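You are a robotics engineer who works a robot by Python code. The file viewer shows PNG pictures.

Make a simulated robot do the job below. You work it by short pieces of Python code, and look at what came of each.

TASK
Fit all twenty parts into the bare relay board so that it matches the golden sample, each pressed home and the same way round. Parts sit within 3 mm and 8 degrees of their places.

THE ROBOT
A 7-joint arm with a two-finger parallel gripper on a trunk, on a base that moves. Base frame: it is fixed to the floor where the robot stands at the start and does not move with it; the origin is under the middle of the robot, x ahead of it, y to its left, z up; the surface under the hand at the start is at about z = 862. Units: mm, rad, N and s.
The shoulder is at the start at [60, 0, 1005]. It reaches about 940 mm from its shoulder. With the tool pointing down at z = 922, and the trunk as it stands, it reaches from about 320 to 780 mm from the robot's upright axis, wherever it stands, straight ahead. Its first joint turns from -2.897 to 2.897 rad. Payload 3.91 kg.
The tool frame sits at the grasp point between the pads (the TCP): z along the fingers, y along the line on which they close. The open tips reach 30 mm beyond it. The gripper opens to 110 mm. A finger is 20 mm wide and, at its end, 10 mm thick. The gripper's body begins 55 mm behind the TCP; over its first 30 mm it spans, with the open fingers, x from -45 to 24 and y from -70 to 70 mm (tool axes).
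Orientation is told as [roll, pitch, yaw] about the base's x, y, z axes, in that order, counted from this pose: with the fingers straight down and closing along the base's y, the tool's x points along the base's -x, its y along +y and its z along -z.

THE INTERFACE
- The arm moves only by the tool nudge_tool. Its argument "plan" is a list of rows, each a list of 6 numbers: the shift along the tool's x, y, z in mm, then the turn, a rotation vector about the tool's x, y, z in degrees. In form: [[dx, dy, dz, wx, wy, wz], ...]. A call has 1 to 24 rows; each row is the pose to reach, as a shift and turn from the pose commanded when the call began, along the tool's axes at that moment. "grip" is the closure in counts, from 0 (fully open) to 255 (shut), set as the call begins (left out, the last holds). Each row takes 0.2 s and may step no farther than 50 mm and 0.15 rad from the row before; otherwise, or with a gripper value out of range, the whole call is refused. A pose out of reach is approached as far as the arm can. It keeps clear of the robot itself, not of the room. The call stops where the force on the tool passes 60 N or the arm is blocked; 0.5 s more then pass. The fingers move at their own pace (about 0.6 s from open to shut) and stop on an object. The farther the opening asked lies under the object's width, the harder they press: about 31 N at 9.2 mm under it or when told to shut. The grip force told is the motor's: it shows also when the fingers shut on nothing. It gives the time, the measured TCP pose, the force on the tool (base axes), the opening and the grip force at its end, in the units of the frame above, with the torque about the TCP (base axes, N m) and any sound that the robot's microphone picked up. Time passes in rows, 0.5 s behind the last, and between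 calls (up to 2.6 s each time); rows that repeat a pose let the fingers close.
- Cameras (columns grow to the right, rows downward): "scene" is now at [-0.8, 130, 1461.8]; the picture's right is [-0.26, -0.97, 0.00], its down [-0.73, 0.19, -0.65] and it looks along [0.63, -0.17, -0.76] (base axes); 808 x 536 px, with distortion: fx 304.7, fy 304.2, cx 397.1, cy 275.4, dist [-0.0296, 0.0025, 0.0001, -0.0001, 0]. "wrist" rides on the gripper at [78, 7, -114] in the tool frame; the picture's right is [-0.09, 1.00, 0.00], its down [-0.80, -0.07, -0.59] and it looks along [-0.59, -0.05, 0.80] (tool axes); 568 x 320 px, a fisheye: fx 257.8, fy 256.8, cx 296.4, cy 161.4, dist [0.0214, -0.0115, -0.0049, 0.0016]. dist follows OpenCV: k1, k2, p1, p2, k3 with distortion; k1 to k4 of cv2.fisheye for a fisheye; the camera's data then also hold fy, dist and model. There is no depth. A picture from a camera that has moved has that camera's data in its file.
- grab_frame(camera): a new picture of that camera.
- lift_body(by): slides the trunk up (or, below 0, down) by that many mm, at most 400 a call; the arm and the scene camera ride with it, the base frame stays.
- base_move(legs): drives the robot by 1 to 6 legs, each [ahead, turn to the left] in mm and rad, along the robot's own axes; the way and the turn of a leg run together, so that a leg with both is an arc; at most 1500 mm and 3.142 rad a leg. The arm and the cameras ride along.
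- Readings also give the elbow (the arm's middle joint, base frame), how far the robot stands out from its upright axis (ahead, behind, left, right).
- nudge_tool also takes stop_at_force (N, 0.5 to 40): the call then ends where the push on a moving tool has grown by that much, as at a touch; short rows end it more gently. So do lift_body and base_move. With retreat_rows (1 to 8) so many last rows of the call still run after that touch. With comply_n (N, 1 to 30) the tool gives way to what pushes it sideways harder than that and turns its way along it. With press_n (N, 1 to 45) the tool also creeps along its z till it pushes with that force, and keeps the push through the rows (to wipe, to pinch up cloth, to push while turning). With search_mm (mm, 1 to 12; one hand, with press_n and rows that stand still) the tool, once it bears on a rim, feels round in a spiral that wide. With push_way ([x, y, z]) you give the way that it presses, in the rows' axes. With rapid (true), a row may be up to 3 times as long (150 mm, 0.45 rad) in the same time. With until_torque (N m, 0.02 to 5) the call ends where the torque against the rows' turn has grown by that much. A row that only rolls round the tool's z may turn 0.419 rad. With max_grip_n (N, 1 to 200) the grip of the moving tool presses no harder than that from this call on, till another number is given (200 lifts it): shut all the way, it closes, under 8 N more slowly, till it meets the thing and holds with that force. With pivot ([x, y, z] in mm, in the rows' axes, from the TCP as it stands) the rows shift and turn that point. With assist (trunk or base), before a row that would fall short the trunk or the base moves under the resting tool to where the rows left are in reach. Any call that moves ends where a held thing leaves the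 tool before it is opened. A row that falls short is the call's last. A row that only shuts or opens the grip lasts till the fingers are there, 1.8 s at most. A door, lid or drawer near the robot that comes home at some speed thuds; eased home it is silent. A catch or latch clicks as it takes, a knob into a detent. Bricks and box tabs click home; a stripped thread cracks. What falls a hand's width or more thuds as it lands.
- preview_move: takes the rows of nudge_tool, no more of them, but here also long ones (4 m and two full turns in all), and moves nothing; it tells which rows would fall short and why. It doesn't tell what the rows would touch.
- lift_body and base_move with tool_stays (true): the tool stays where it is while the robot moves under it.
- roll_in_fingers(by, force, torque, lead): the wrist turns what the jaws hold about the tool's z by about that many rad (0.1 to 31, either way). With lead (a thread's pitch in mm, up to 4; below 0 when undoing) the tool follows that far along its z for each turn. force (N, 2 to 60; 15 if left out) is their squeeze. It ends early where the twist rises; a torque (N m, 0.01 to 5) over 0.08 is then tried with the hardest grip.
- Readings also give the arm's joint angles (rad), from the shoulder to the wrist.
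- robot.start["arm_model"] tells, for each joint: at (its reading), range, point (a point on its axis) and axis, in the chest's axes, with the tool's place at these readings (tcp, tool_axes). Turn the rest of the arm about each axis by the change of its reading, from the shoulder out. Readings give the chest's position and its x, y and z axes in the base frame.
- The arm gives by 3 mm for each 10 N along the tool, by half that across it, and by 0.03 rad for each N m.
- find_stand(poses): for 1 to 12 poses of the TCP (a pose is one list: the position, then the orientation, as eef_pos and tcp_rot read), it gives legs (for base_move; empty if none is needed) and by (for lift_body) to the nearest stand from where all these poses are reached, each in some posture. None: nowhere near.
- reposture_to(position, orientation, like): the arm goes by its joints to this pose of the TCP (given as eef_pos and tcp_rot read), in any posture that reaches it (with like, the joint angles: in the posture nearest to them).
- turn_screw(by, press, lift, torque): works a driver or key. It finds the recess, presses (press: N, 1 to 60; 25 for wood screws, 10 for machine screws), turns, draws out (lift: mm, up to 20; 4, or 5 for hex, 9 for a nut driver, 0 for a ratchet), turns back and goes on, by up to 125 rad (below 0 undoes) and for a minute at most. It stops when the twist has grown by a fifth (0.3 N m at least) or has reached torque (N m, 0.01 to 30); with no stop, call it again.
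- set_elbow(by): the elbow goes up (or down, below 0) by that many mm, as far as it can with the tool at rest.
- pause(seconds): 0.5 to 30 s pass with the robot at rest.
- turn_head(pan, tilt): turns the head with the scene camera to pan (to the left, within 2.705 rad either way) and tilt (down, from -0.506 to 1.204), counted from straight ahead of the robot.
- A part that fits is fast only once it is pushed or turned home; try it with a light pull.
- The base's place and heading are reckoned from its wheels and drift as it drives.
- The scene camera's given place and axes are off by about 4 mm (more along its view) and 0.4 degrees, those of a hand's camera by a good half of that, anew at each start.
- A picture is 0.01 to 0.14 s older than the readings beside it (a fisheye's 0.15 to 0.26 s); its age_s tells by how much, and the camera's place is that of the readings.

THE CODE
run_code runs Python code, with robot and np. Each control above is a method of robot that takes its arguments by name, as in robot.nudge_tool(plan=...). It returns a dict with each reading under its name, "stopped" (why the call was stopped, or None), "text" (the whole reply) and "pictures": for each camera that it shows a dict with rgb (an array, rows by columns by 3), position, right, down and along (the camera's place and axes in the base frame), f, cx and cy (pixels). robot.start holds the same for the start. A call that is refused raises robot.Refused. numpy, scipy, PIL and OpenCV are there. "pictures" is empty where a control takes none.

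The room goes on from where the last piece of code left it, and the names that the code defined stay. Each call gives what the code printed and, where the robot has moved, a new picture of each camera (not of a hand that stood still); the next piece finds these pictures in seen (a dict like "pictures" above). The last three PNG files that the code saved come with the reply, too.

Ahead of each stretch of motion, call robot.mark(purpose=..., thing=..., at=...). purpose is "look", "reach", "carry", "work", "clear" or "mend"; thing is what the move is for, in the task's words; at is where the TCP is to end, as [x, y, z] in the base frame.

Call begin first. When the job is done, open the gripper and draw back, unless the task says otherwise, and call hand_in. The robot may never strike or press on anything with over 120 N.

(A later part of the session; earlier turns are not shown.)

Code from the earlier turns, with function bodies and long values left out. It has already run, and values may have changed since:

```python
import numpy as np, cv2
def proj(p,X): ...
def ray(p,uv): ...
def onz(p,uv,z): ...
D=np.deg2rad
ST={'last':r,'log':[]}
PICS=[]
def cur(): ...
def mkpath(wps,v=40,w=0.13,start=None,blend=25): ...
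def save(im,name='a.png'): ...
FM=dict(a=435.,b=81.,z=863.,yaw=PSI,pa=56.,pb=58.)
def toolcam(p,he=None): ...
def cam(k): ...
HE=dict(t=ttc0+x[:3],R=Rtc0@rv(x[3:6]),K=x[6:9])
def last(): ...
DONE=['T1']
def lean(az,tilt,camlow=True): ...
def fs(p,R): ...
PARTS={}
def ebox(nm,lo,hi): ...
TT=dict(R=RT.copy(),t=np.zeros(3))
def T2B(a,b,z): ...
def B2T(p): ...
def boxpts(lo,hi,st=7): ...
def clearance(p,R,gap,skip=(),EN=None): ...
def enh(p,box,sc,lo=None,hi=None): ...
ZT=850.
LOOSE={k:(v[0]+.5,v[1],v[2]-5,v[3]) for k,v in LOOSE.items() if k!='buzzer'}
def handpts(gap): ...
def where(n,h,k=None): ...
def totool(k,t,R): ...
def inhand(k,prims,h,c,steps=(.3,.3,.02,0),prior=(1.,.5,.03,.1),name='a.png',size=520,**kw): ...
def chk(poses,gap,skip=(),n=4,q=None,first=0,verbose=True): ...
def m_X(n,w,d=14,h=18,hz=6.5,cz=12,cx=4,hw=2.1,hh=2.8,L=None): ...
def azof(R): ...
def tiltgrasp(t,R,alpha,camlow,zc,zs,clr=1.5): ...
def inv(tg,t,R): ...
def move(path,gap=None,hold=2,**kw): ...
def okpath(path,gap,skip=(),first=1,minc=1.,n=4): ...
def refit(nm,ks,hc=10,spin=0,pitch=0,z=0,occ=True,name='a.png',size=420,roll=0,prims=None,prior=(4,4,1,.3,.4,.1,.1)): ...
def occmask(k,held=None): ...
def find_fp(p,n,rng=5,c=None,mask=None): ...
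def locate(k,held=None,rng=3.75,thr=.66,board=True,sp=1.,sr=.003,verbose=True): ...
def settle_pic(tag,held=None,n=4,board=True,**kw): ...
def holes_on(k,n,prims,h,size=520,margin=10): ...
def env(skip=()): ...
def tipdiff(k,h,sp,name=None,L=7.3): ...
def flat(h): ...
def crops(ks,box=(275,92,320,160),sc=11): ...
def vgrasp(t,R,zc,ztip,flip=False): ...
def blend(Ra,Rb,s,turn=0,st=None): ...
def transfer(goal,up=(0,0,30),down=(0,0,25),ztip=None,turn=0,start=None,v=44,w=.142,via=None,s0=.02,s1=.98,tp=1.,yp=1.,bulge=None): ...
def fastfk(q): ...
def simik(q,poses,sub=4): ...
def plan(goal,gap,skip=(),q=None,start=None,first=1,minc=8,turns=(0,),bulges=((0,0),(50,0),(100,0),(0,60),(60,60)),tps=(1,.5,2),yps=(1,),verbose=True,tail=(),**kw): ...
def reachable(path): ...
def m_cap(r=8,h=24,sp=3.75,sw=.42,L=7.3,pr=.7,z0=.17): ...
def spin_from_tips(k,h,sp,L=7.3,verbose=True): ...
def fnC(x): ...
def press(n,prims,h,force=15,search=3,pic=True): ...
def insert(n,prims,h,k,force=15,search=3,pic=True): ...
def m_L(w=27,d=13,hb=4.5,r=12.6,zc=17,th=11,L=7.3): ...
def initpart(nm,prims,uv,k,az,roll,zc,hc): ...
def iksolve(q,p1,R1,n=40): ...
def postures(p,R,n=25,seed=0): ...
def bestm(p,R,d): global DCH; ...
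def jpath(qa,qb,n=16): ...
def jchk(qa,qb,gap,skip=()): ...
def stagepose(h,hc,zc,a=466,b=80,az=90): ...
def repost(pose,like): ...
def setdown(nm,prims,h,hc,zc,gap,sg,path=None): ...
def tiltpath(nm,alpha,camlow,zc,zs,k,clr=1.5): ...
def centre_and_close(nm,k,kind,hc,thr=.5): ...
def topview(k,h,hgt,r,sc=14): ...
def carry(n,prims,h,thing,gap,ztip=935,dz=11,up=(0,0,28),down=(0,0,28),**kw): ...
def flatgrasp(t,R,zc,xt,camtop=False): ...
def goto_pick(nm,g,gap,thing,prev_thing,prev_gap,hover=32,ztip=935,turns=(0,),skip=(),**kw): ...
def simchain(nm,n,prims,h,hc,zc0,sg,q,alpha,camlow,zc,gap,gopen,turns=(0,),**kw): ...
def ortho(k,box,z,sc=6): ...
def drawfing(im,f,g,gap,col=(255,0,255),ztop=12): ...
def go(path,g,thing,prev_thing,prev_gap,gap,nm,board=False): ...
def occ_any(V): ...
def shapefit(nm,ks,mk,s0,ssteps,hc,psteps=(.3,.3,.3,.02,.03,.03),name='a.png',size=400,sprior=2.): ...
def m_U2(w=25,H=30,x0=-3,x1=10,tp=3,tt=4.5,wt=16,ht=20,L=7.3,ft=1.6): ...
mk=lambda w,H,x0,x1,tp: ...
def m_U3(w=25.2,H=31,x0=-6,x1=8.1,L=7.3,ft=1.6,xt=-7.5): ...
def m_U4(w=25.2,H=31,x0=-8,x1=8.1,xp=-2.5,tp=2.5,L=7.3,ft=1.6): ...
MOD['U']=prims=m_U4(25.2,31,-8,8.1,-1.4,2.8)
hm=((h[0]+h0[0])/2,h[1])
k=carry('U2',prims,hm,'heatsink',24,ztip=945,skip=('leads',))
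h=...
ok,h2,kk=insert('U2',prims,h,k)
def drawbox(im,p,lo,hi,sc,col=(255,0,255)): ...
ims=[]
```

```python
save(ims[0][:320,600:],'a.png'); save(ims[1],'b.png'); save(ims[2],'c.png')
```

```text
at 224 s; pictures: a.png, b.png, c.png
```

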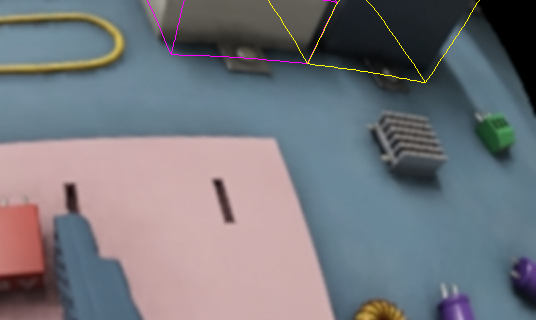

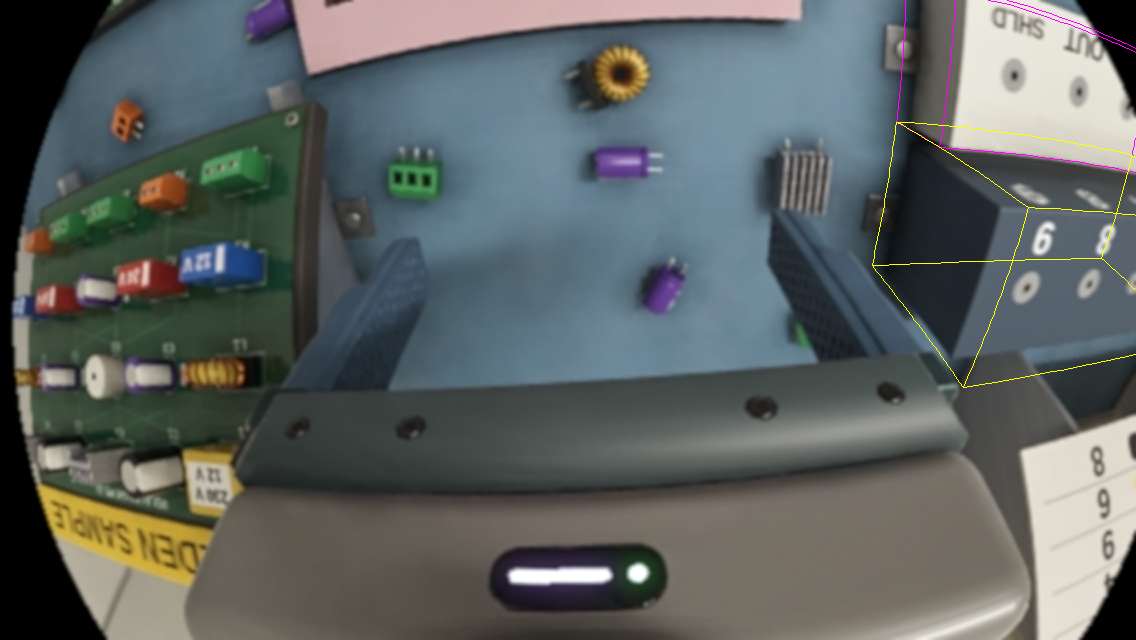

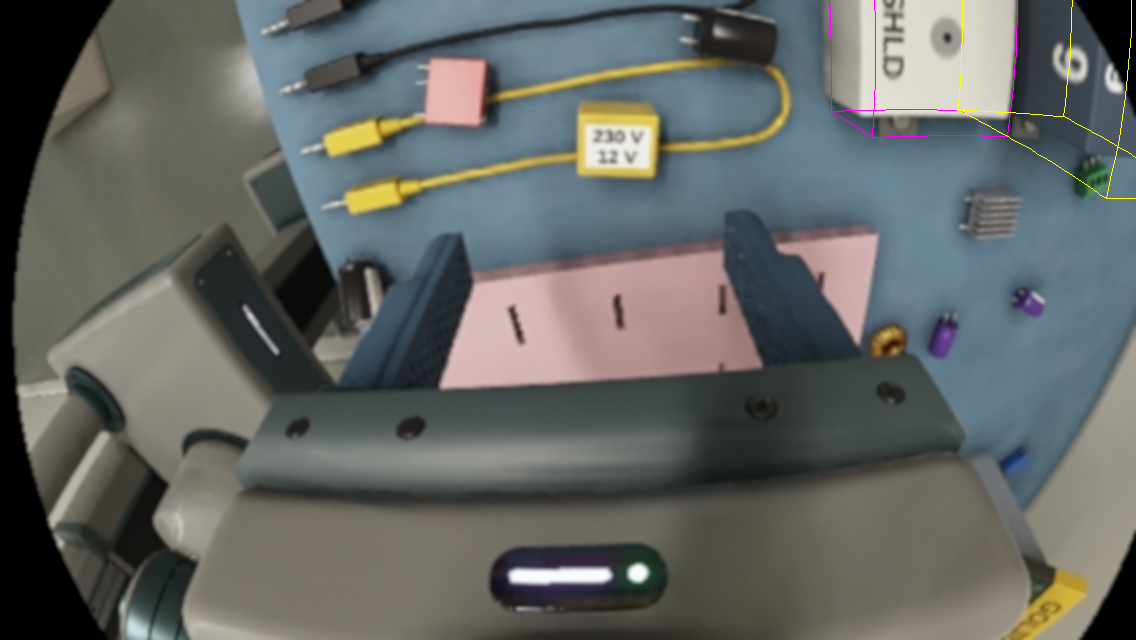

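```python
for j,uv in((7,(912,148)),(7,(885,275)),(58,(912,56)),(58,(1020,72)),(58,(775,42))):
    print(j,B2T(onz(cam(j),np.array(uv)/2-.25,850)).round(1))
for uv in((1002,207),(958,362)):
    print([B2T(onz(cam(7),np.array(uv)/2-.25,z)).round().tolist() for z in(930,940,950,960)])
# rail corners in the tool frame, assuming z=-55
p=toolcam(PICS[57])
for uv in((278,397),(237,470),(915,355),(965,440)):
    d=ray(p,(np.array(uv)/2-.25)[None])[0]
    print(uv,'at x=24',(HE['t']+d*(24-HE['t'][0])/d[0]).round(1),'at z=-55',(HE['t']+d*(-55-HE['t'][2])/d[2]).round(1))
save(enh(PICS[7],(420,40,568,210),6),'a.png')
```

```text
7 [648.9 275.2 850. ]
7 [732.7 273.6 850. ]
58 [640.4 268.8 850. ]
58 [726.9 271.1 850. ]
58 [561.  271.9 850. ]
[[648.0, 277.0, 930.0], [643.0, 267.0, 940.0], [639.0, 257.0, 950.0], [634.0, 247.0, 960.0]]
[[738.0, 283.0, 930.0], [728.0, 273.0, 940.0], [718.0, 262.0, 950.0], [708.0, 252.0, 960.0]]
(278, 397) at x=24 [ 24.  -52.6 -58.5] at z=-55 [ 20.7 -56.3 -55. ]
(237, 470) at x=24 [ 24.  -52.6 -74.9] at z=-55 [ -2.7 -83.6 -55. ]
(915, 355) at x=24 [ 24.   53.7 -58.1] at z=-55 [ 21.1  56.4 -55. ]
(965, 440) at x=24 [ 24.   53.2 -76.5] at z=-55 [ -6.   80.4 -55. ]
at 224 s; pictures: a.png
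```

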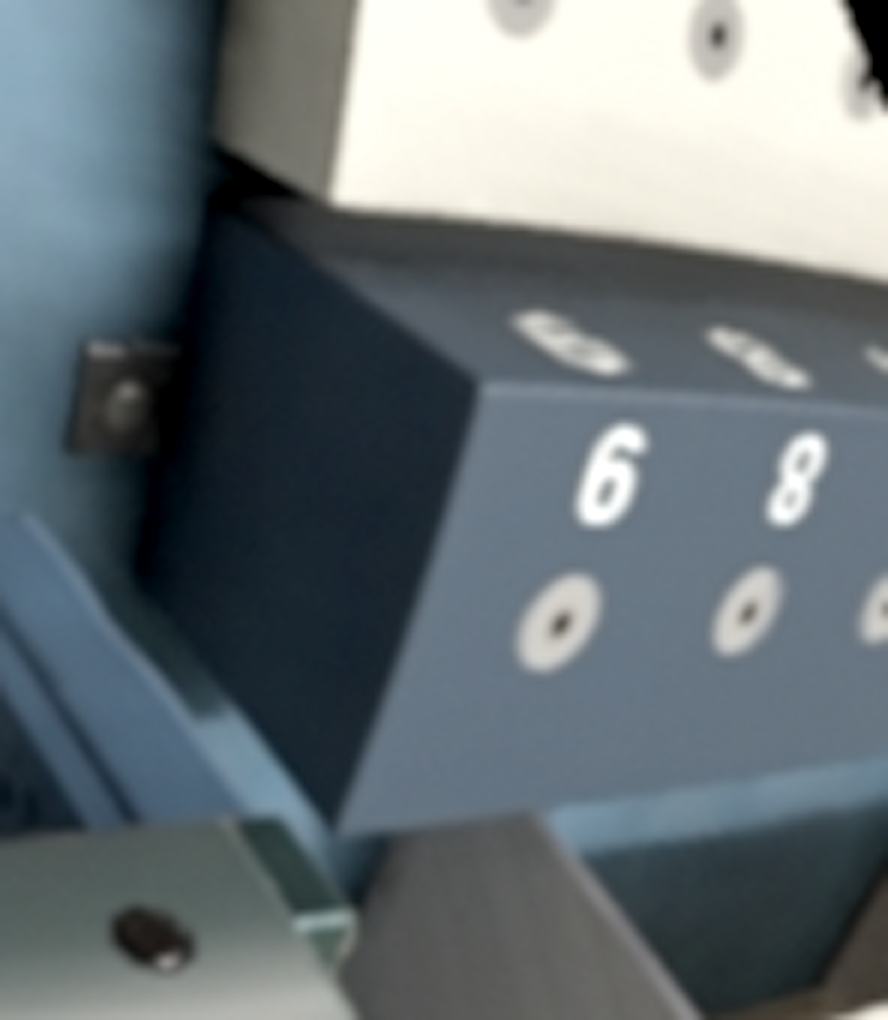

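```python
_env0=env
def env(skip=()):
    L=[e for e in _env0(skip) if e[0] not in('fixture','unit')]
    L+=[ebox('fixture',[556,267,850],[640,790,893]),ebox('unit',[640,267,850],[736,790,942]),ebox('tabs',[585,250,850],[700,270,857])]
    return [e for e in L if e[0] not in skip]
_hp0=handpts
def handpts(gap):
    P=_hp0(gap); w=max(58,gap/2+18)
    P['body']=np.vstack([boxpts([-45,-w,-85],[24,w,-55],10),boxpts([-45,-58,-108],[30,58,-85],12)]); return P
refit('hs1',[57,58,49,50],hc=15,z=.3,pitch=.03,spin=.03,name=None)
t,R=PARTS['hs1']['t'],PARTS['hs1']['R']
g=vgrasp(t,R,17,ZT+4,True); pre=(g[0]+[0,0,32],g[1]); print(clearance(*g,35,('hs1',))[:4]); print(fs(*g))
p,Rc=cur()
pa=plan(pre,35,('hs1',),up=-Rc[:,2]*8+[0,0,34],down=(0,0,10),ztip=945,turns=(1,-1),tail=[g]); q1=simik(chk.q,[g])[-1][0]; print(q1)
def stagepose2(h,hc,zc,a,b,az,flip):
    t,R=h; Rg=lean(D(az),0,flip); return T2B(a,b,FM['z']+zc)-Rg@(t+R@[0,0,hc]),Rg
h=inv(g,t,R)
for (a,b,az) in((466,170,-90),(500,170,-110),(520,130,-135)):
    sg=stagepose2(h,15,8,a,b,az,True); print('STAGE',a,b,az)
    pb=plan((sg[0]+[0,0,3],sg[1]),25,('hs1',),q=q1,start=g,up=(0,0,25),down=(0,0,14),ztip=895)
    _=simchain('hs1','U1',prims,h,17,8,sg,chk.q,52,True,18,25,35)
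```

```text
hs1 moved [ 0.289 -0.064  0.073] az 0.1 spin -0.0 pitch 0.5 roll 0.0 sd [0.1 0.2 0.3 0. ] cost 64 | c [665.6 203.3 858.2] az -0.5 y axis up -0.4 back up
[(4.0, 'finger', 'table'), (5.5, 'body', 'unit'), (18.8, 'finger', 'tabs'), (28.8, 'finger', 'unit')]
legs: [[0.0, 0.785], [106.1, 0.0], [0.0, -0.785]] by: 0.0
plan: turn 1 bulge (0, 60) tp 0.5 yp 1 score 4.6
clear 25 rows [(20.2, 'finger', 'C2', 1), (26.9, 'finger', 'U2', 1), (28.3, 'finger', 'unit', 23), (29.5, 'body', 'unit', 24)] arm [(38.4, 'arm', 'chart', 24)] 
   q end [ 0.02   0.854  0.36   1.176 -0.294  1.161 -2.652] min margin 0.35 (j7) elbow [ 370.    7. 1227.] max dq 0.12
[ 0.018  0.889  0.351  1.205 -0.305  1.098 -2.644]
STAGE 466 170 -90
plan: turn 0 bulge (0, 0) tp 1 yp 1 score 5.0
clear 13 rows [(6.8, 'finger', 'foam', 12), (19.1, 'finger', 'table', 12), (30.2, 'body', 'unit', 1), (35.8, 'finger', 'unit', 1)] arm [(53.9, 'arm', 'chart', 1)] 
   q end [-0.2    0.385  0.043  2.036 -0.025  0.721 -1.174] min margin 0.38 (j7) elbow [ 234.   37. 1342.] max dq 0.13
tilt:
clear 9 rows [(1.5, 'finger', 'foam', 0), (13.1, 'cam', 'foam', 8), (13.8, 'finger', 'table', 0), (25.4, 'cam', 'table', 8)] arm [(77.0, 'arm', 'T1', 8)] 
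   q end [ 0.691  0.604  0.601  2.173  0.95   0.739 -2.417] min margin 0.39 (j4) elbow [ 259. -138. 1299.] max dq 0.18
h2 [-6.2  0.  40.2]
seated [(5.7, 'finger', 'board'), (11.4, 'finger', 'C2'), (11.7, 'finger', 'C1')] open [(5.7, 'finger', 'board'), (7.5, 'finger', 'C2')]
plan: turn 0 bulge (100, 0) tp 1 yp 1 score 3.9
clear 18 rows [(15.9, 'finger', 'C2', 17), (16.2, 'finger', 'C1', 17), (16.7, 'finger', 'board', 17), (22.9, 'finger', 'gX1', 9)] arm [(42.5, 'arm', 'gC2', 17)] 
   q end [ 0.284  0.775 -0.299  1.461 -0.044  1.544 -0.402] min margin 0.38 (j4) elbow [ 337.  -93. 1250.] max dq 0.20
legs: [] by: 0.0
STAGE 500 170 -110
plan: turn 0 bulge (0, 0) tp 1 yp 1 score 5.3
clear 15 rows [(6.8, 'finger', 'foam', 14), (19.1, 'finger', 'table', 14), (28.7, 'body', 'unit', 1), (35.3, 'finger', 'unit', 1)] arm [(49.8, 'arm', 'chart', 1)] 
   q end [-0.25   0.448 -0.049  1.929  0.031  0.766 -0.9  ] min margin 0.39 (j7) elbow [ 253.   47. 1330.] max dq 0.13
tilt:
clear 9 rows [(1.5, 'finger', 'foam', 0), (13.1, 'cam', 'foam', 8), (13.8, 'finger', 'table', 0), (25.4, 'cam', 'table', 8)] arm [(83.2, 'arm', 'T1', 8)] 
   q end [ 0.934  0.703  0.924  2.266  1.229  0.344 -2.471] min margin 0.30 (j4) elbow [ 240. -194. 1279.] max dq 0.24
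h2 [-6.2 -0.  40.2]
seated [(5.7, 'finger', 'board'), (11.4, 'finger', 'C2'), (11.7, 'finger', 'C1')] open [(5.7, 'finger', 'board'), (7.5, 'finger', 'C2')]
plan: turn 0 bulge (50, 0) tp 1 yp 1 score 4.0
clear 16 rows [(15.9, 'finger', 'C2', 15), (16.2, 'finger', 'C1', 15), (16.7, 'finger', 'board', 15), (30.5, 'finger', 'B1', 15)] arm [(42.5, 'arm', 'gC2', 15)] 
   q end [ 0.377  0.76  -0.153  1.461 -0.12   1.55  -0.331] min margin 0.30 (j4) elbow [ 326. -112. 1254.] max dq 0.29
legs: [] by: 0.0
STAGE 520 130 -135
plan: turn 0 bulge (0, 0) tp 1 yp 1 score 5.8
clear 18 rows [(6.8, 'finger', 'foam', 17), (19.1, 'finger', 'table', 17), (28.0, 'body', 'unit', 1), (31.8, 'finger', 'toroid1', 11)] arm [(48.5, 'arm', 'chart', 1)] 
   q end [-0.247  0.466 -0.16   1.905  0.102  0.778 -0.617] min margin 0.40 (j7) elbow [ 259.   44. 1327.] max dq 0.13
tilt:
clear 9 rows [(1.5, 'finger', 'foam', 0), (13.1, 'cam', 'foam', 8), (13.8, 'finger', 'table', 0), (25.4, 'cam', 'table', 8)] arm [(52.3, 'arm', 'rightwall', 8)] 
   q end [ 1.219  1.019  1.319  2.411  0.64  -0.347 -1.746] min margin 0.15 (j4) elbow [ 207. -296. 1195.] max dq 0.41
h2 [-6.2 -0.  40.2]
seated [(5.7, 'finger', 'board'), (11.4, 'finger', 'C2'), (11.7, 'finger', 'C1')] open [(5.7, 'finger', 'board'), (7.5, 'finger', 'C2')]
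plan: turn 0 bulge (0, 0) tp 1 yp 1 score 4.7
clear 15 rows [(15.9, 'finger', 'C2', 14), (16.2, 'finger', 'C1', 14), (16.7, 'finger', 'board', 14), (30.5, 'finger', 'B1', 14)] arm [(42.5, 'arm', 'gC2', 14)] 
   q end [ 0.513  0.756  0.057  1.461 -0.227  1.567 -0.232] min margin 0.16 (j4) elbow [ 312. -140. 1255.] max dq 0.39
legs: [] by: 0.0
at 224 s; pictures: scene, wrist
```

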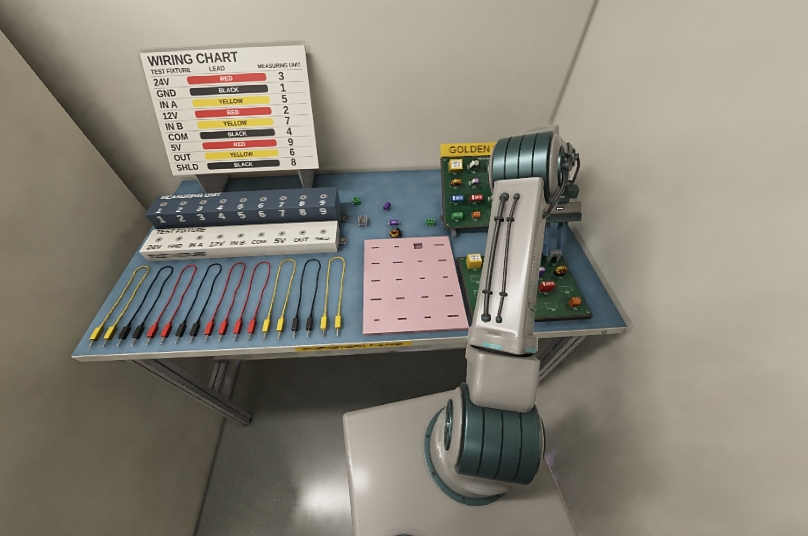

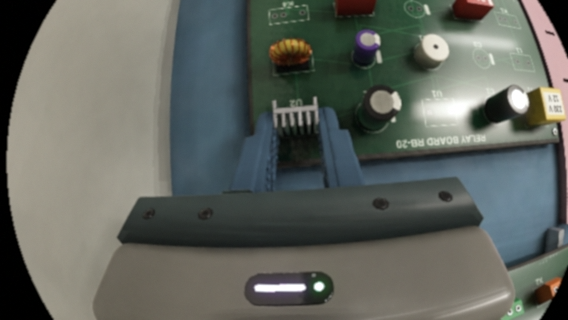

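```python
g=vgrasp(t,R,17,ZT+6,True); pre=(g[0]+[0,0,32],g[1])
pa=plan(pre,35,('hs1',),up=-Rc[:,2]*8+[0,0,34],down=(0,0,10),ztip=945,turns=(1,),tail=[g])
if reachable(pa+[g]):
    k=go(pa,g,'heatsink','heatsink',35,35,'hs1')
    refit('hs1',[k,58,49],hc=15,z=.3,pitch=.03,spin=.03,name='a.png')
```

```text
plan: turn 1 bulge (0, 60) tp 0.5 yp 1 score 4.6
clear 25 rows [(20.3, 'finger', 'C2', 1), (26.9, 'finger', 'U2', 1), (28.3, 'finger', 'unit', 23), (31.5, 'body', 'unit', 24)] arm [(38.4, 'arm', 'chart', 24)] 
   q end [ 0.02   0.852  0.361  1.174 -0.293  1.165 -2.653] min margin 0.35 (j7) elbow [ 369.    7. 1228.] max dq 0.12
released: gap 35.1 F [-0.3, 0.3, -0.3] []
t 230.5 pos [688.7, 111.2, 915.0] rot [0.006, 0.002, 2.992] F [0.26, -0.1, -0.27] T [-0.02, 0.02, -0.02] gap 35.1 gf 0.0 stop None
   q [0.021, 0.855, 0.365, 1.185, -0.304, 1.154, -2.644] elbow [369.8, 8.6, 1229.1]
   >> joints allow a turn about the tool's z of: [6.283, -0.524]
pic 76 wrist hs1 pre
too few features
hs1 moved [ 0.661  0.379 -0.739] az -0.6 spin 0.3 pitch -0.2 roll 0.0 sd [0.1 0.3 0.3 0. ] cost 69 | c [666.2 203.8 857.5] az -1.0 y axis up -0.7 back up
at 230 s; pictures: scene, wrist, a.png
```

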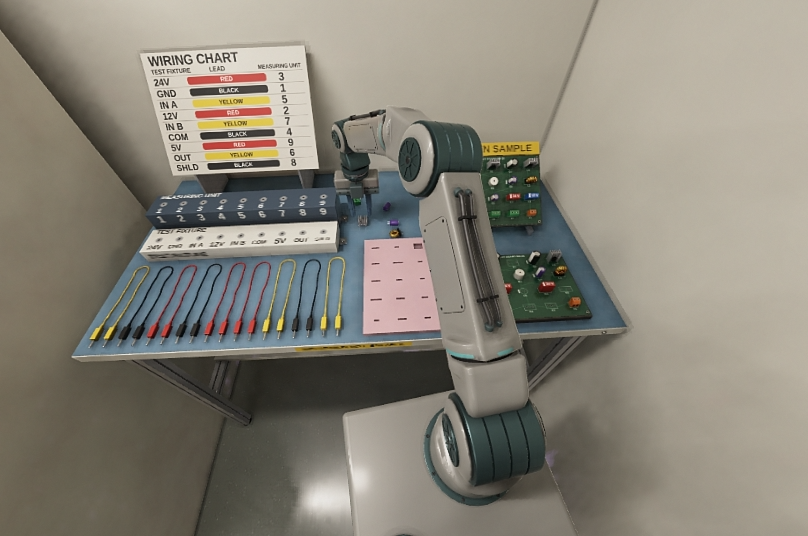

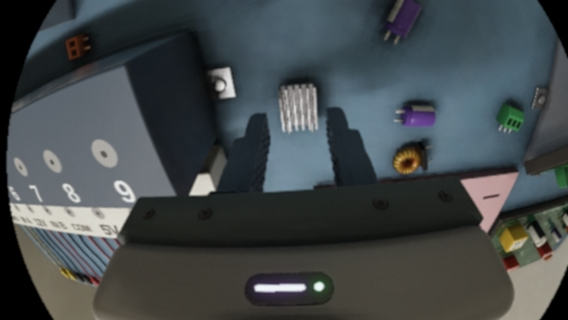

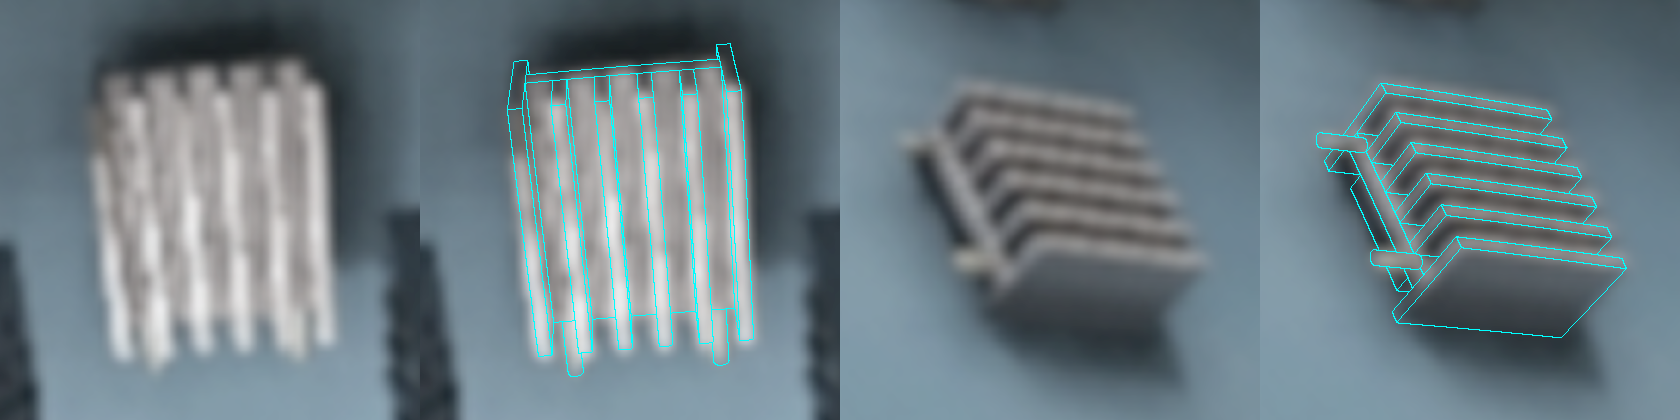

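```python
print(B2T(onz(cam(k),np.array([77,45.]),857)))
save(enh(PICS[k],(0,0,240,150),5),'a.png'); save(enh(PICS[k],(340,0,568,200),5),'b.png')
```

```text
[751.998 375.425 857.   ]
at 230 s; pictures: a.png, b.png
```

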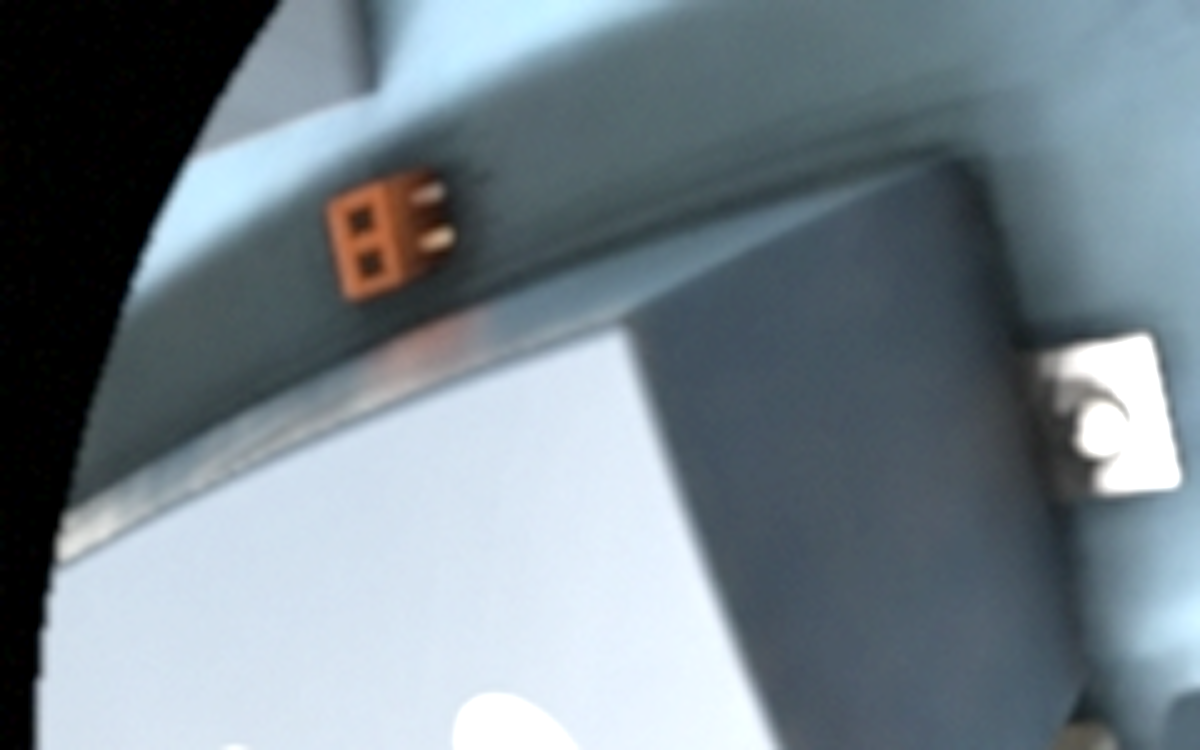

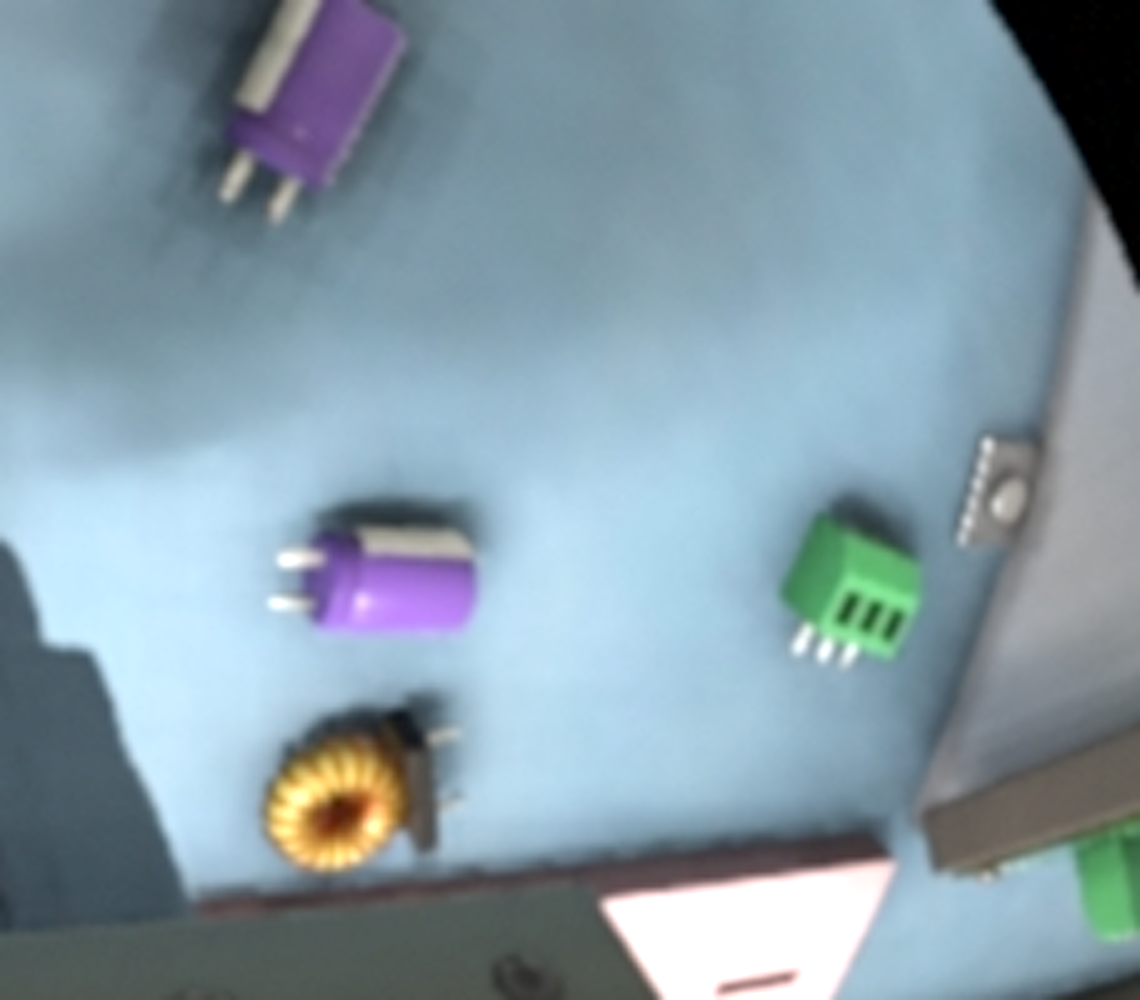

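```python
refit('hs1',[k],hc=15,name=None)
t,R=PARTS['hs1']['t'],PARTS['hs1']['R']; g=vgrasp(t,R,17,ZT+6,True)
r=move(mkpath([g],v=14),hold=2,stop_at_force=4)
k=settle_pic('hs1 open',board=False)
refit('hs1',[k],hc=15,name='a.png')
print(totool(k,PARTS['hs1']['t'],PARTS['hs1']['R']))
```

```text
hs1 moved [-0.112  0.105  0.   ] az -0.3 spin 0.0 pitch 0.0 roll 0.0 sd [0.1 0.  0.  0. ] cost 68 | c [666.1 203.9 857.5] az -1.3 y axis up -0.7 back up
t 232.3 pos [689.7, 109.6, 887.2] rot [-0.003, 0.002, 2.985] F [0.29, -0.02, 0.11] T [0.01, -0.03, 0.01] gap 35.1 gf 0.1 stop None
   q [0.026, 0.887, 0.36, 1.208, -0.309, 1.096, -2.632] elbow [378.1, 4.7, 1217.5]
   >> joints allow a turn about the tool's z of: [6.283, -0.524]
pic 77 wrist hs1 open
too few features
hs1 moved [-0.541  0.469  0.   ] az 0.2 spin 0.0 pitch 0.0 roll 0.0 sd [0.1 0.  0.  0. ] cost 89 | c [665.5 204.3 857.5] az -1.1 y axis up -0.7 back up
(array([-17.691,  -0.72 ,  29.777]), array([[-0.003, -0.001,  1.   ],
       [ 0.009,  1.   ,  0.001],
       [-1.   ,  0.009, -0.003]]))
at 232 s; pictures: scene, wrist, a.png
```

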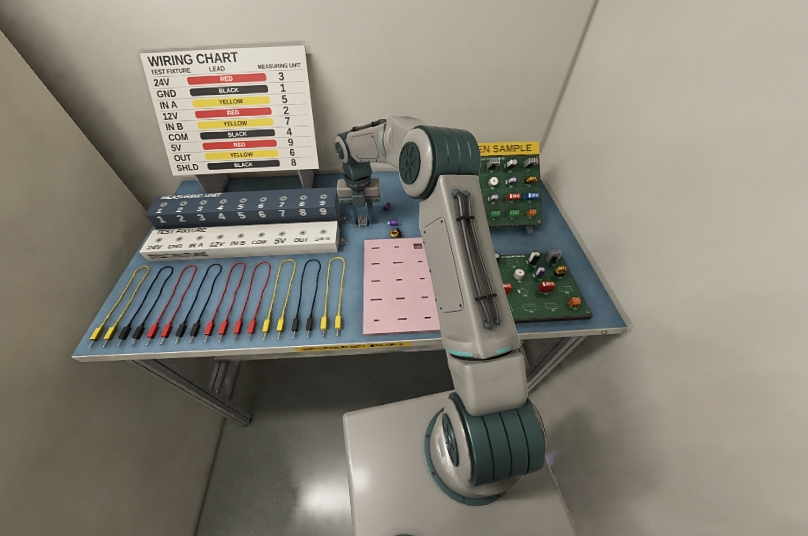

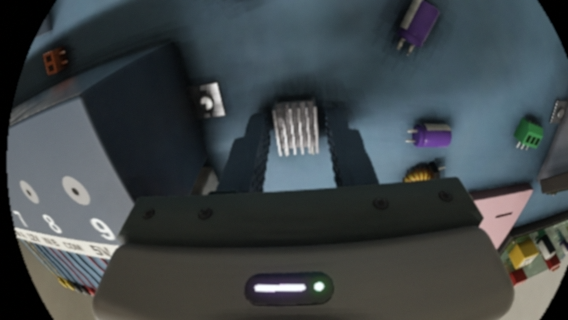

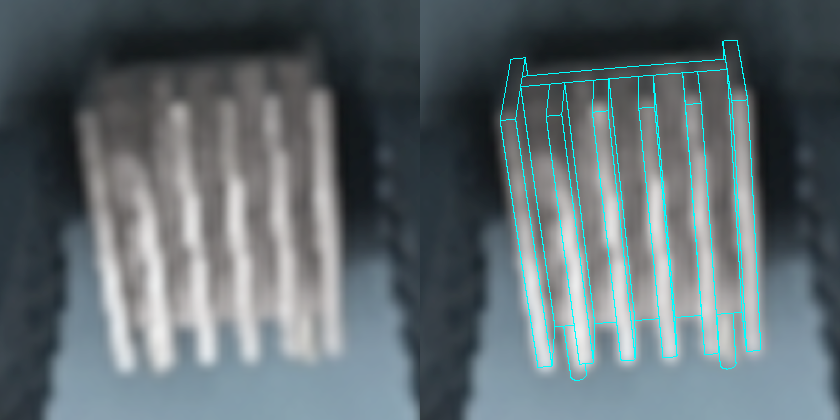

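```python
h0=centre_and_close('hs1',k,'box',15,thr=1.0); kc=last()
h=inhand(kc,prims,h0,(0,0,15),name='b.png',size=400); h=((h[0]+h0[0])/2,h0[1]); LOOSE.pop('hs1')
sg=stagepose2(h,15,8,466,168,-90,True)
path=plan((sg[0]+[0,0,3],sg[1]),25,('hs1',),up=(0,0,25),down=(0,0,14),ztip=895)
if plan.c>3 and chk.mar>.03 and reachable(path) and 22<ST['last']['finger_gap']<26:
    robot.mark(purpose='carry',thing='heatsink (to the foam, to regrip)',at=list(sg[0]))
    k=setdown('hs1',prims,h,15,8,35,sg,path)
    refit('hs1',[k],hc=15,name='a.png')
```

```text
off centre -0.71
  closed: gap 23.7 F [-0.08, -0.06, -0.2]
pic 78 wrist hs1 closed
in hand: dx -0.35 dz -0.30 pitch -3.3 spin 0.0 sd [0.159 0.218] [0.727 0.   ] cost 88 t [-18.016   0.     28.611]
plan: turn 0 bulge (0, 0) tp 0.5 yp 1 score 2.6
clear 13 rows [(10.1, 'finger', 'foam', 12), (22.5, 'finger', 'table', 12), (31.9, 'body', 'unit', 1), (35.7, 'finger', 'unit', 1)] arm [(54.0, 'arm', 'chart', 1)] 
   q end [-0.187  0.381  0.052  2.039 -0.029  0.722 -1.176] min margin 0.39 (j7) elbow [ 233.   34. 1345.] max dq 0.13
  down to [483.3, 98.9, 897.8] planned [484.3  99.5 899.5] [0.4, 0.3, 1.0] stopped in row 4: 
pic 79 wrist hs1 laid
pnp 79 7 [0.423 0.593 0.955] [-0.748  0.191  2.383] rms 1.64 | slots 7 
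  centre height over foam 7.2
hs1 moved [-0.112 -0.727  0.   ] az 0.2 spin 0.0 pitch 0.0 roll 0.0 sd [0.1 0.  0.  0. ] cost 80 | c [465.4 167.3 870.3] az -89.5 y axis up 0.1 back up
at 239 s; pictures: scene, wrist, b.png, a.png
```

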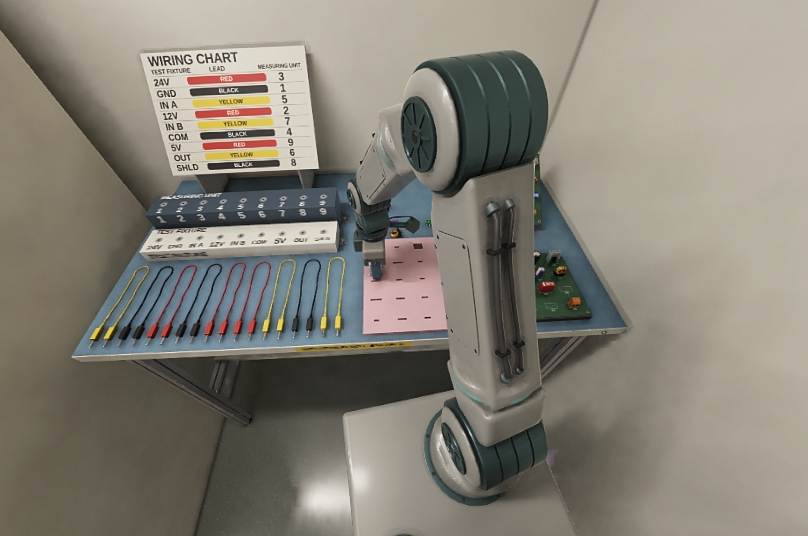

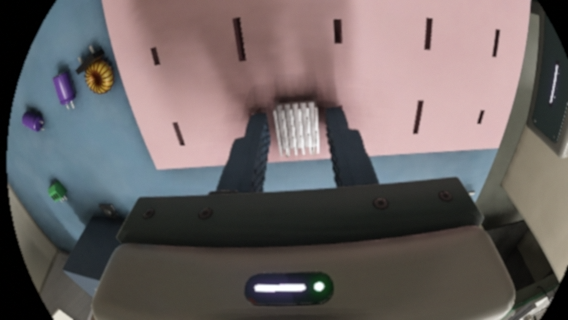

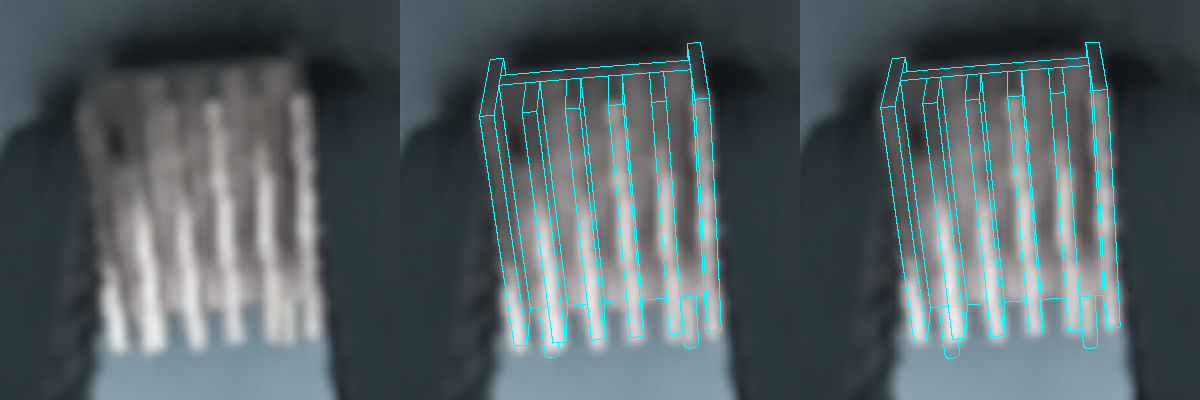

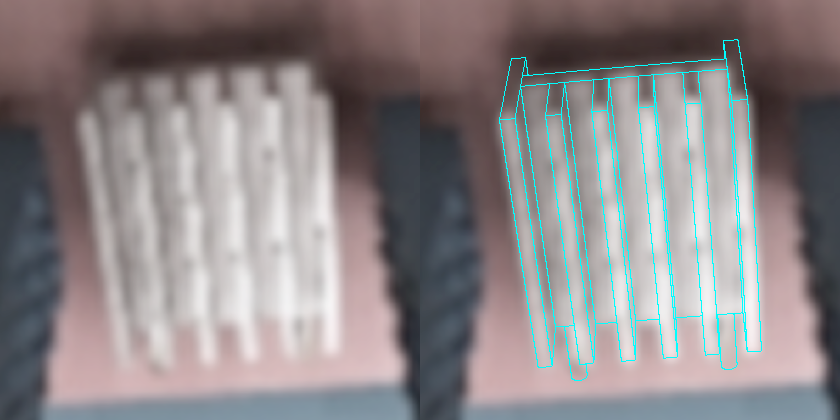

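```python
tp=tiltpath('hs1',52,True,19,FM['z'],k,clr=2.5)
c=chk(tp,35,('hs1',))
if chk.mar>.03 and c>1.5 and reachable(tp):
    robot.mark(purpose='reach',thing='heatsink (regrip for insertion)',at=list(tp[-1][0]))
    move(tp); k=settle_pic('hs1 tilted',board=False)
    refit('hs1',[k],hc=15,z=.3,name='a.png',prior=(1,1,1,.03,.05,.1,.1))
    print(totool(k,PARTS['hs1']['t'],PARTS['hs1']['R']))
```

```text
clear 8 rows [(1.6, 'finger', 'foam', 7), (13.0, 'cam', 'foam', 7), (13.9, 'finger', 'table', 7), (25.3, 'cam', 'table', 7)] arm [(75.2, 'arm', 'T1', 7)] 
   q end [ 0.719  0.618  0.623  2.172  0.92   0.734 -2.409] min margin 0.39 (j4) elbow [ 259. -145. 1298.] max dq 0.20
t 240.8 pos [480.0, 79.9, 891.0] rot [-0.001, -0.908, 1.436] F [0.03, 0.38, -0.05] T [-0.03, 0.04, -0.02] gap 35.1 gf 0.1 stop None
   q [0.724, 0.616, 0.63, 2.173, 0.916, 0.731, -2.4] elbow [256.9, -146.5, 1300.1]
   >> joints allow a turn about the tool's z of: [5.585, -2.443]
pic 80 wrist hs1 tilted
pnp 80 6 [ 0.656  0.613 -0.003] [ 0.267  0.54  -3.032] rms 0.66 | slots 6 
hs1 moved [-0.134 -0.14  -0.27 ] az -0.5 spin 0.0 pitch 0.0 roll 0.0 sd [0.2 0.  0.  0. ] cost 106 | c [465.3 167.2 870.1] az -89.9 y axis up 0.1 back up
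(array([-5.81 , -0.204, 41.493]), array([[-0.788,  0.   ,  0.615],
       [-0.001,  1.   , -0.002],
       [-0.615, -0.002, -0.788]]))
at 241 s; pictures: scene, wrist, a.png
```

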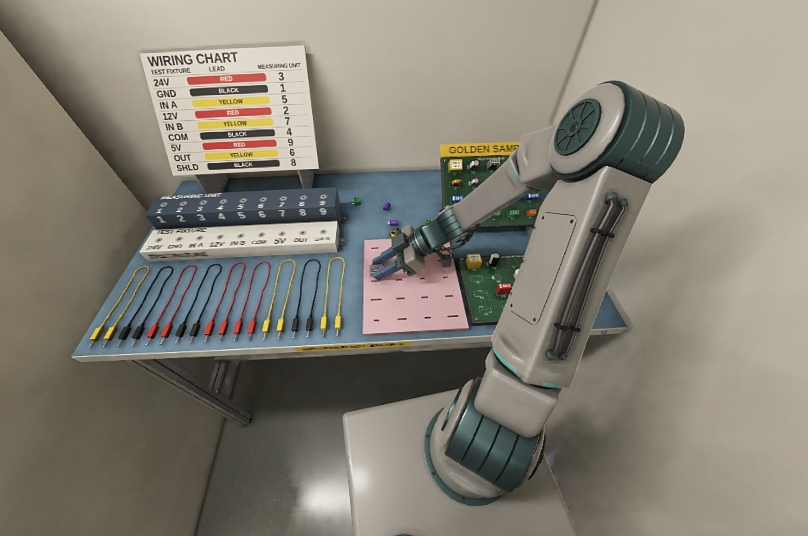

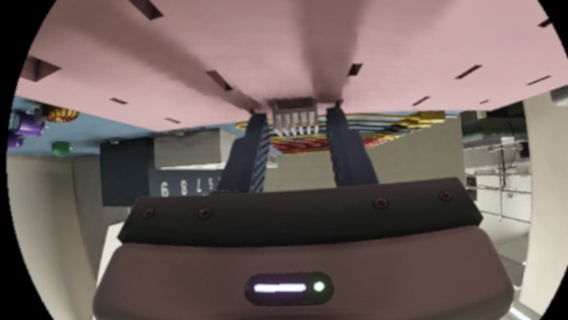

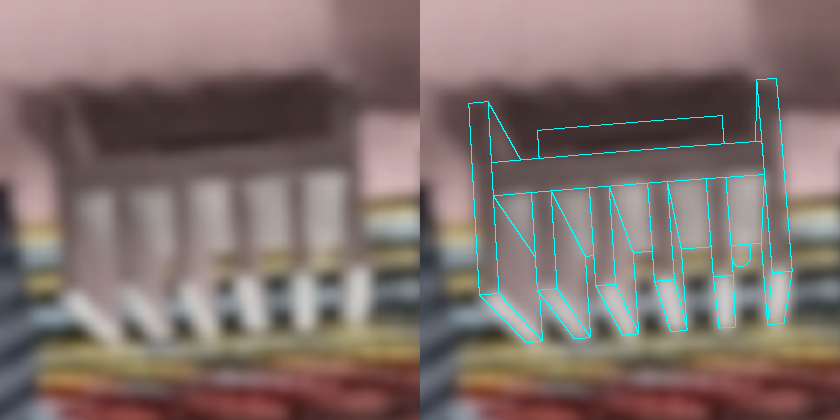

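```python
h0=centre_and_close('hs1',k,'box',15); kc=last()
h=inhand(kc,prims,h0,(0,0,15),name='b.png',size=400); hm=((h[0]+h0[0])/2,h0[1])
if 22<ST['last']['finger_gap']<26:
    k=carry('U1',prims,hm,'heatsink',24,ztip=940)
    if k: 
        h=inhand(k,prims,hm,(0,0,15),name='c.png',size=400); where('U1',h,k); save(holes_on(k,'U1',prims,h,margin=25),'a.png')
```

```text
off centre -0.23
  closed: gap 24.1 F [-0.06, -0.11, 0.01]
pic 81 wrist hs1 closed
in hand: dx -0.90 dz 1.02 pitch -1.2 spin 0.0 sd [0.178 0.263] [0.229 0.   ] cost 71 t [-6.958  0.    42.321]
seated clearance [(7.2, 'finger', 'board'), (12.4, 'finger', 'C2'), (12.5, 'finger', 'C1')]
plan: turn 0 bulge (100, 0) tp 1 yp 1 score 3.9
clear 18 rows [(17.6, 'finger', 'C2', 17), (17.7, 'finger', 'C1', 17), (18.2, 'finger', 'board', 17), (26.7, 'finger', 'gX1', 9)] arm [(42.8, 'arm', 'gC2', 17)] 
   q end [ 0.304  0.773 -0.265  1.459 -0.065  1.544 -0.389] min margin 0.38 (j4) elbow [ 335.  -97. 1253.] max dq 0.20
t 245.6 pos [461.9, -252.7, 913.4] rot [-0.005, 0.662, -0.143] F [-0.19, 0.1, 0.02] T [0.0, -0.02, 0.0] gap 24.1 gf 31.1 stop None
   q [0.309, 0.777, -0.257, 1.452, -0.072, 1.546, -0.384] elbow [335.8, -98.1, 1247.9]
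   >> joints allow a turn about the tool's z of: [4.189, -3.316]
pic 82 wrist U1 over holes
pnp 82 13 [ 0.019 -0.102  0.906] [ 2.112  1.574 -1.054] rms 0.13 | slots 8 L1(0.1,0.1) C3(0.0,-0.1) K1(0.1,0.0) C5(-0.1,-0.1) K4(0.1,0.1)
U1 base at [ 1.296 -0.925 10.8  ] pin tips [ 1.287 -0.941  3.2  ] rot deg [-0.119  0.072  0.141]
in hand: dx 0.20 dz 0.28 pitch 0.0 spin 0.0 sd [0.163 0.162] [0.635 0.   ] cost 52 t [-6.187  0.    42.193]
U1 base at [ 0.965 -0.926 10.697] pin tips [ 0.955 -0.942  3.097] rot deg [-0.119  0.078  0.141]
at 246 s; pictures: scene, wrist, b.png, c.png, a.png
```

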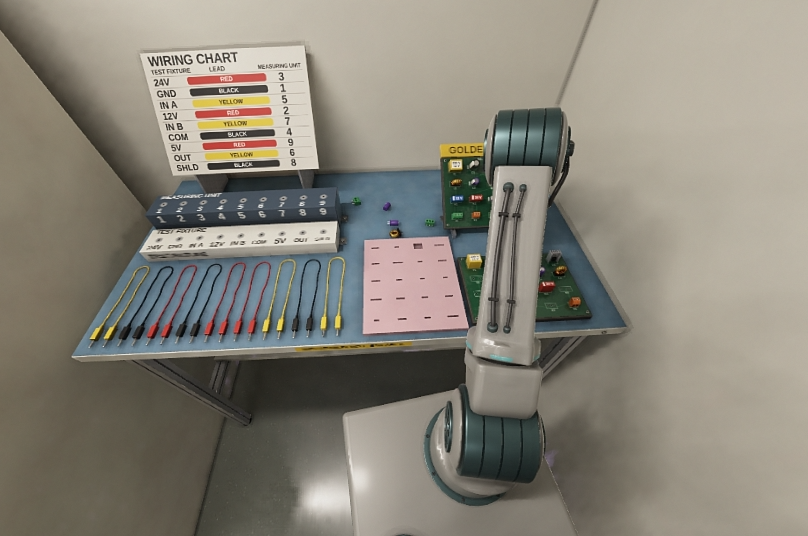

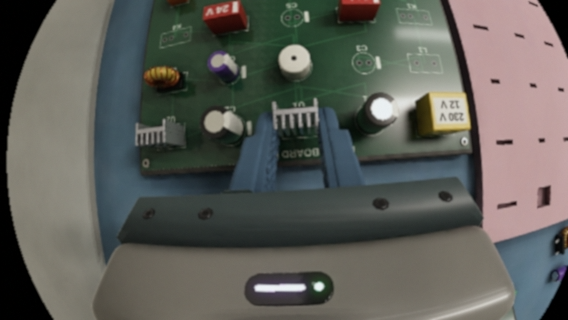

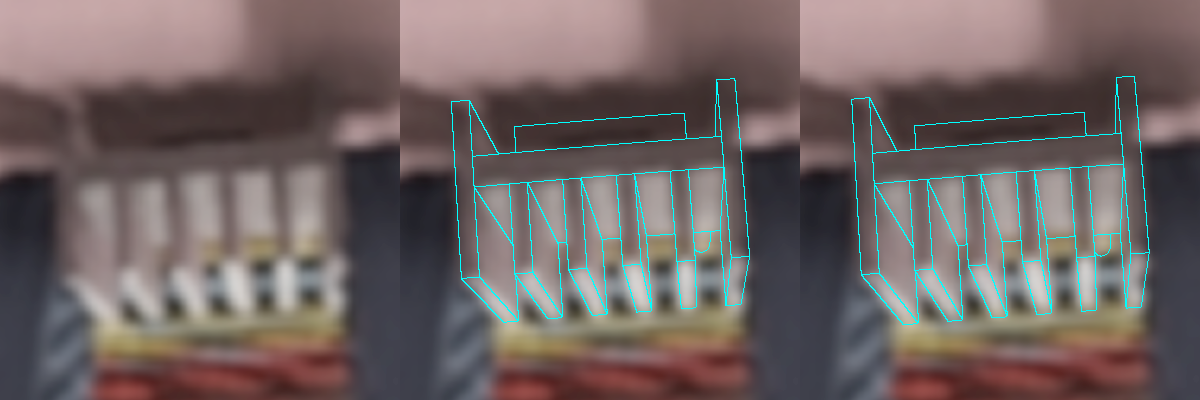

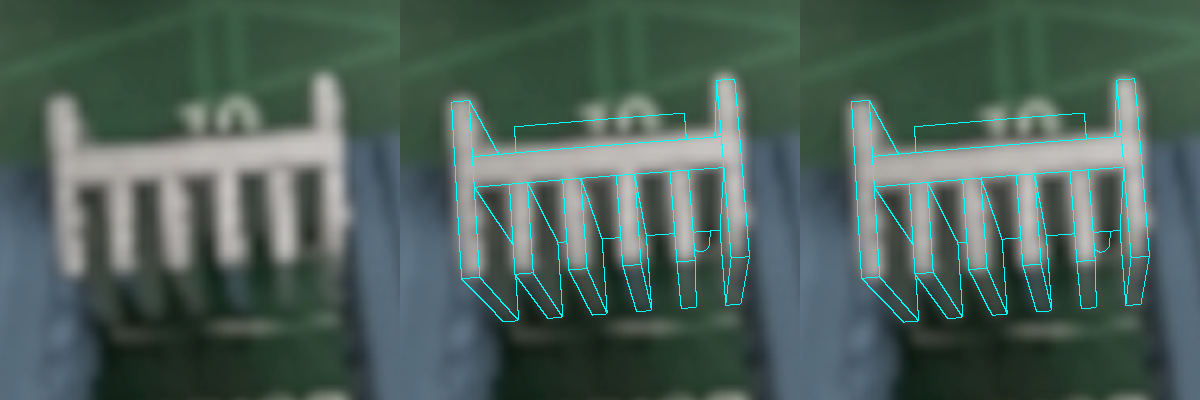

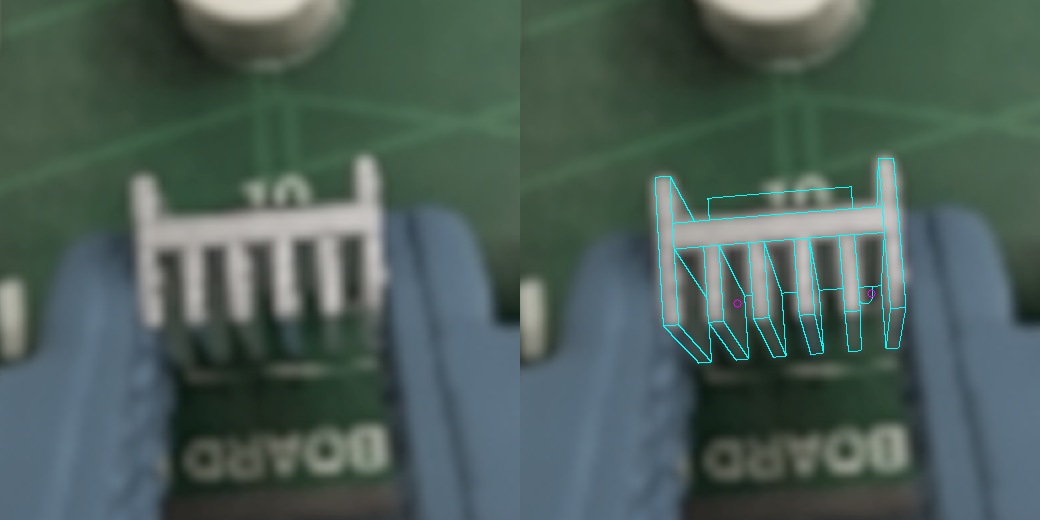

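```python
ok,h2,kk=insert('U1',prims,h,k)
print(ok)
```

```text
U1 base at [ 0.965 -0.926 10.697] pin tips [ 0.955 -0.942  3.097] rot deg [-0.119  0.078  0.141]
  lowered: [0.5, -0.2, 0.1] stopped in row 6: 
pic 83 wrist U1 touch
U1 base at [0.604 0.454 5.355] pin tips [ 0.573  0.436 -2.245] rot deg [-0.139  0.237  0.077]
  press 3.2 s F [0.15, 0.02, 7.61] gap 24.1 ['the tool went since the first touch: [0.9, -0.6, -5.4]', 'heard: snap'] stopped in row 5: it sank and bears again, or is held from two sides; the commanded pose is now the measured one
pic 84 wrist U1 pressed
U1 base at [ 0.618  0.068 -0.136] pin tips [ 0.388  0.087 -7.732] rot deg [ 0.139  1.728 -0.072]
True
at 251 s; pictures: scene, wrist, a.png
```

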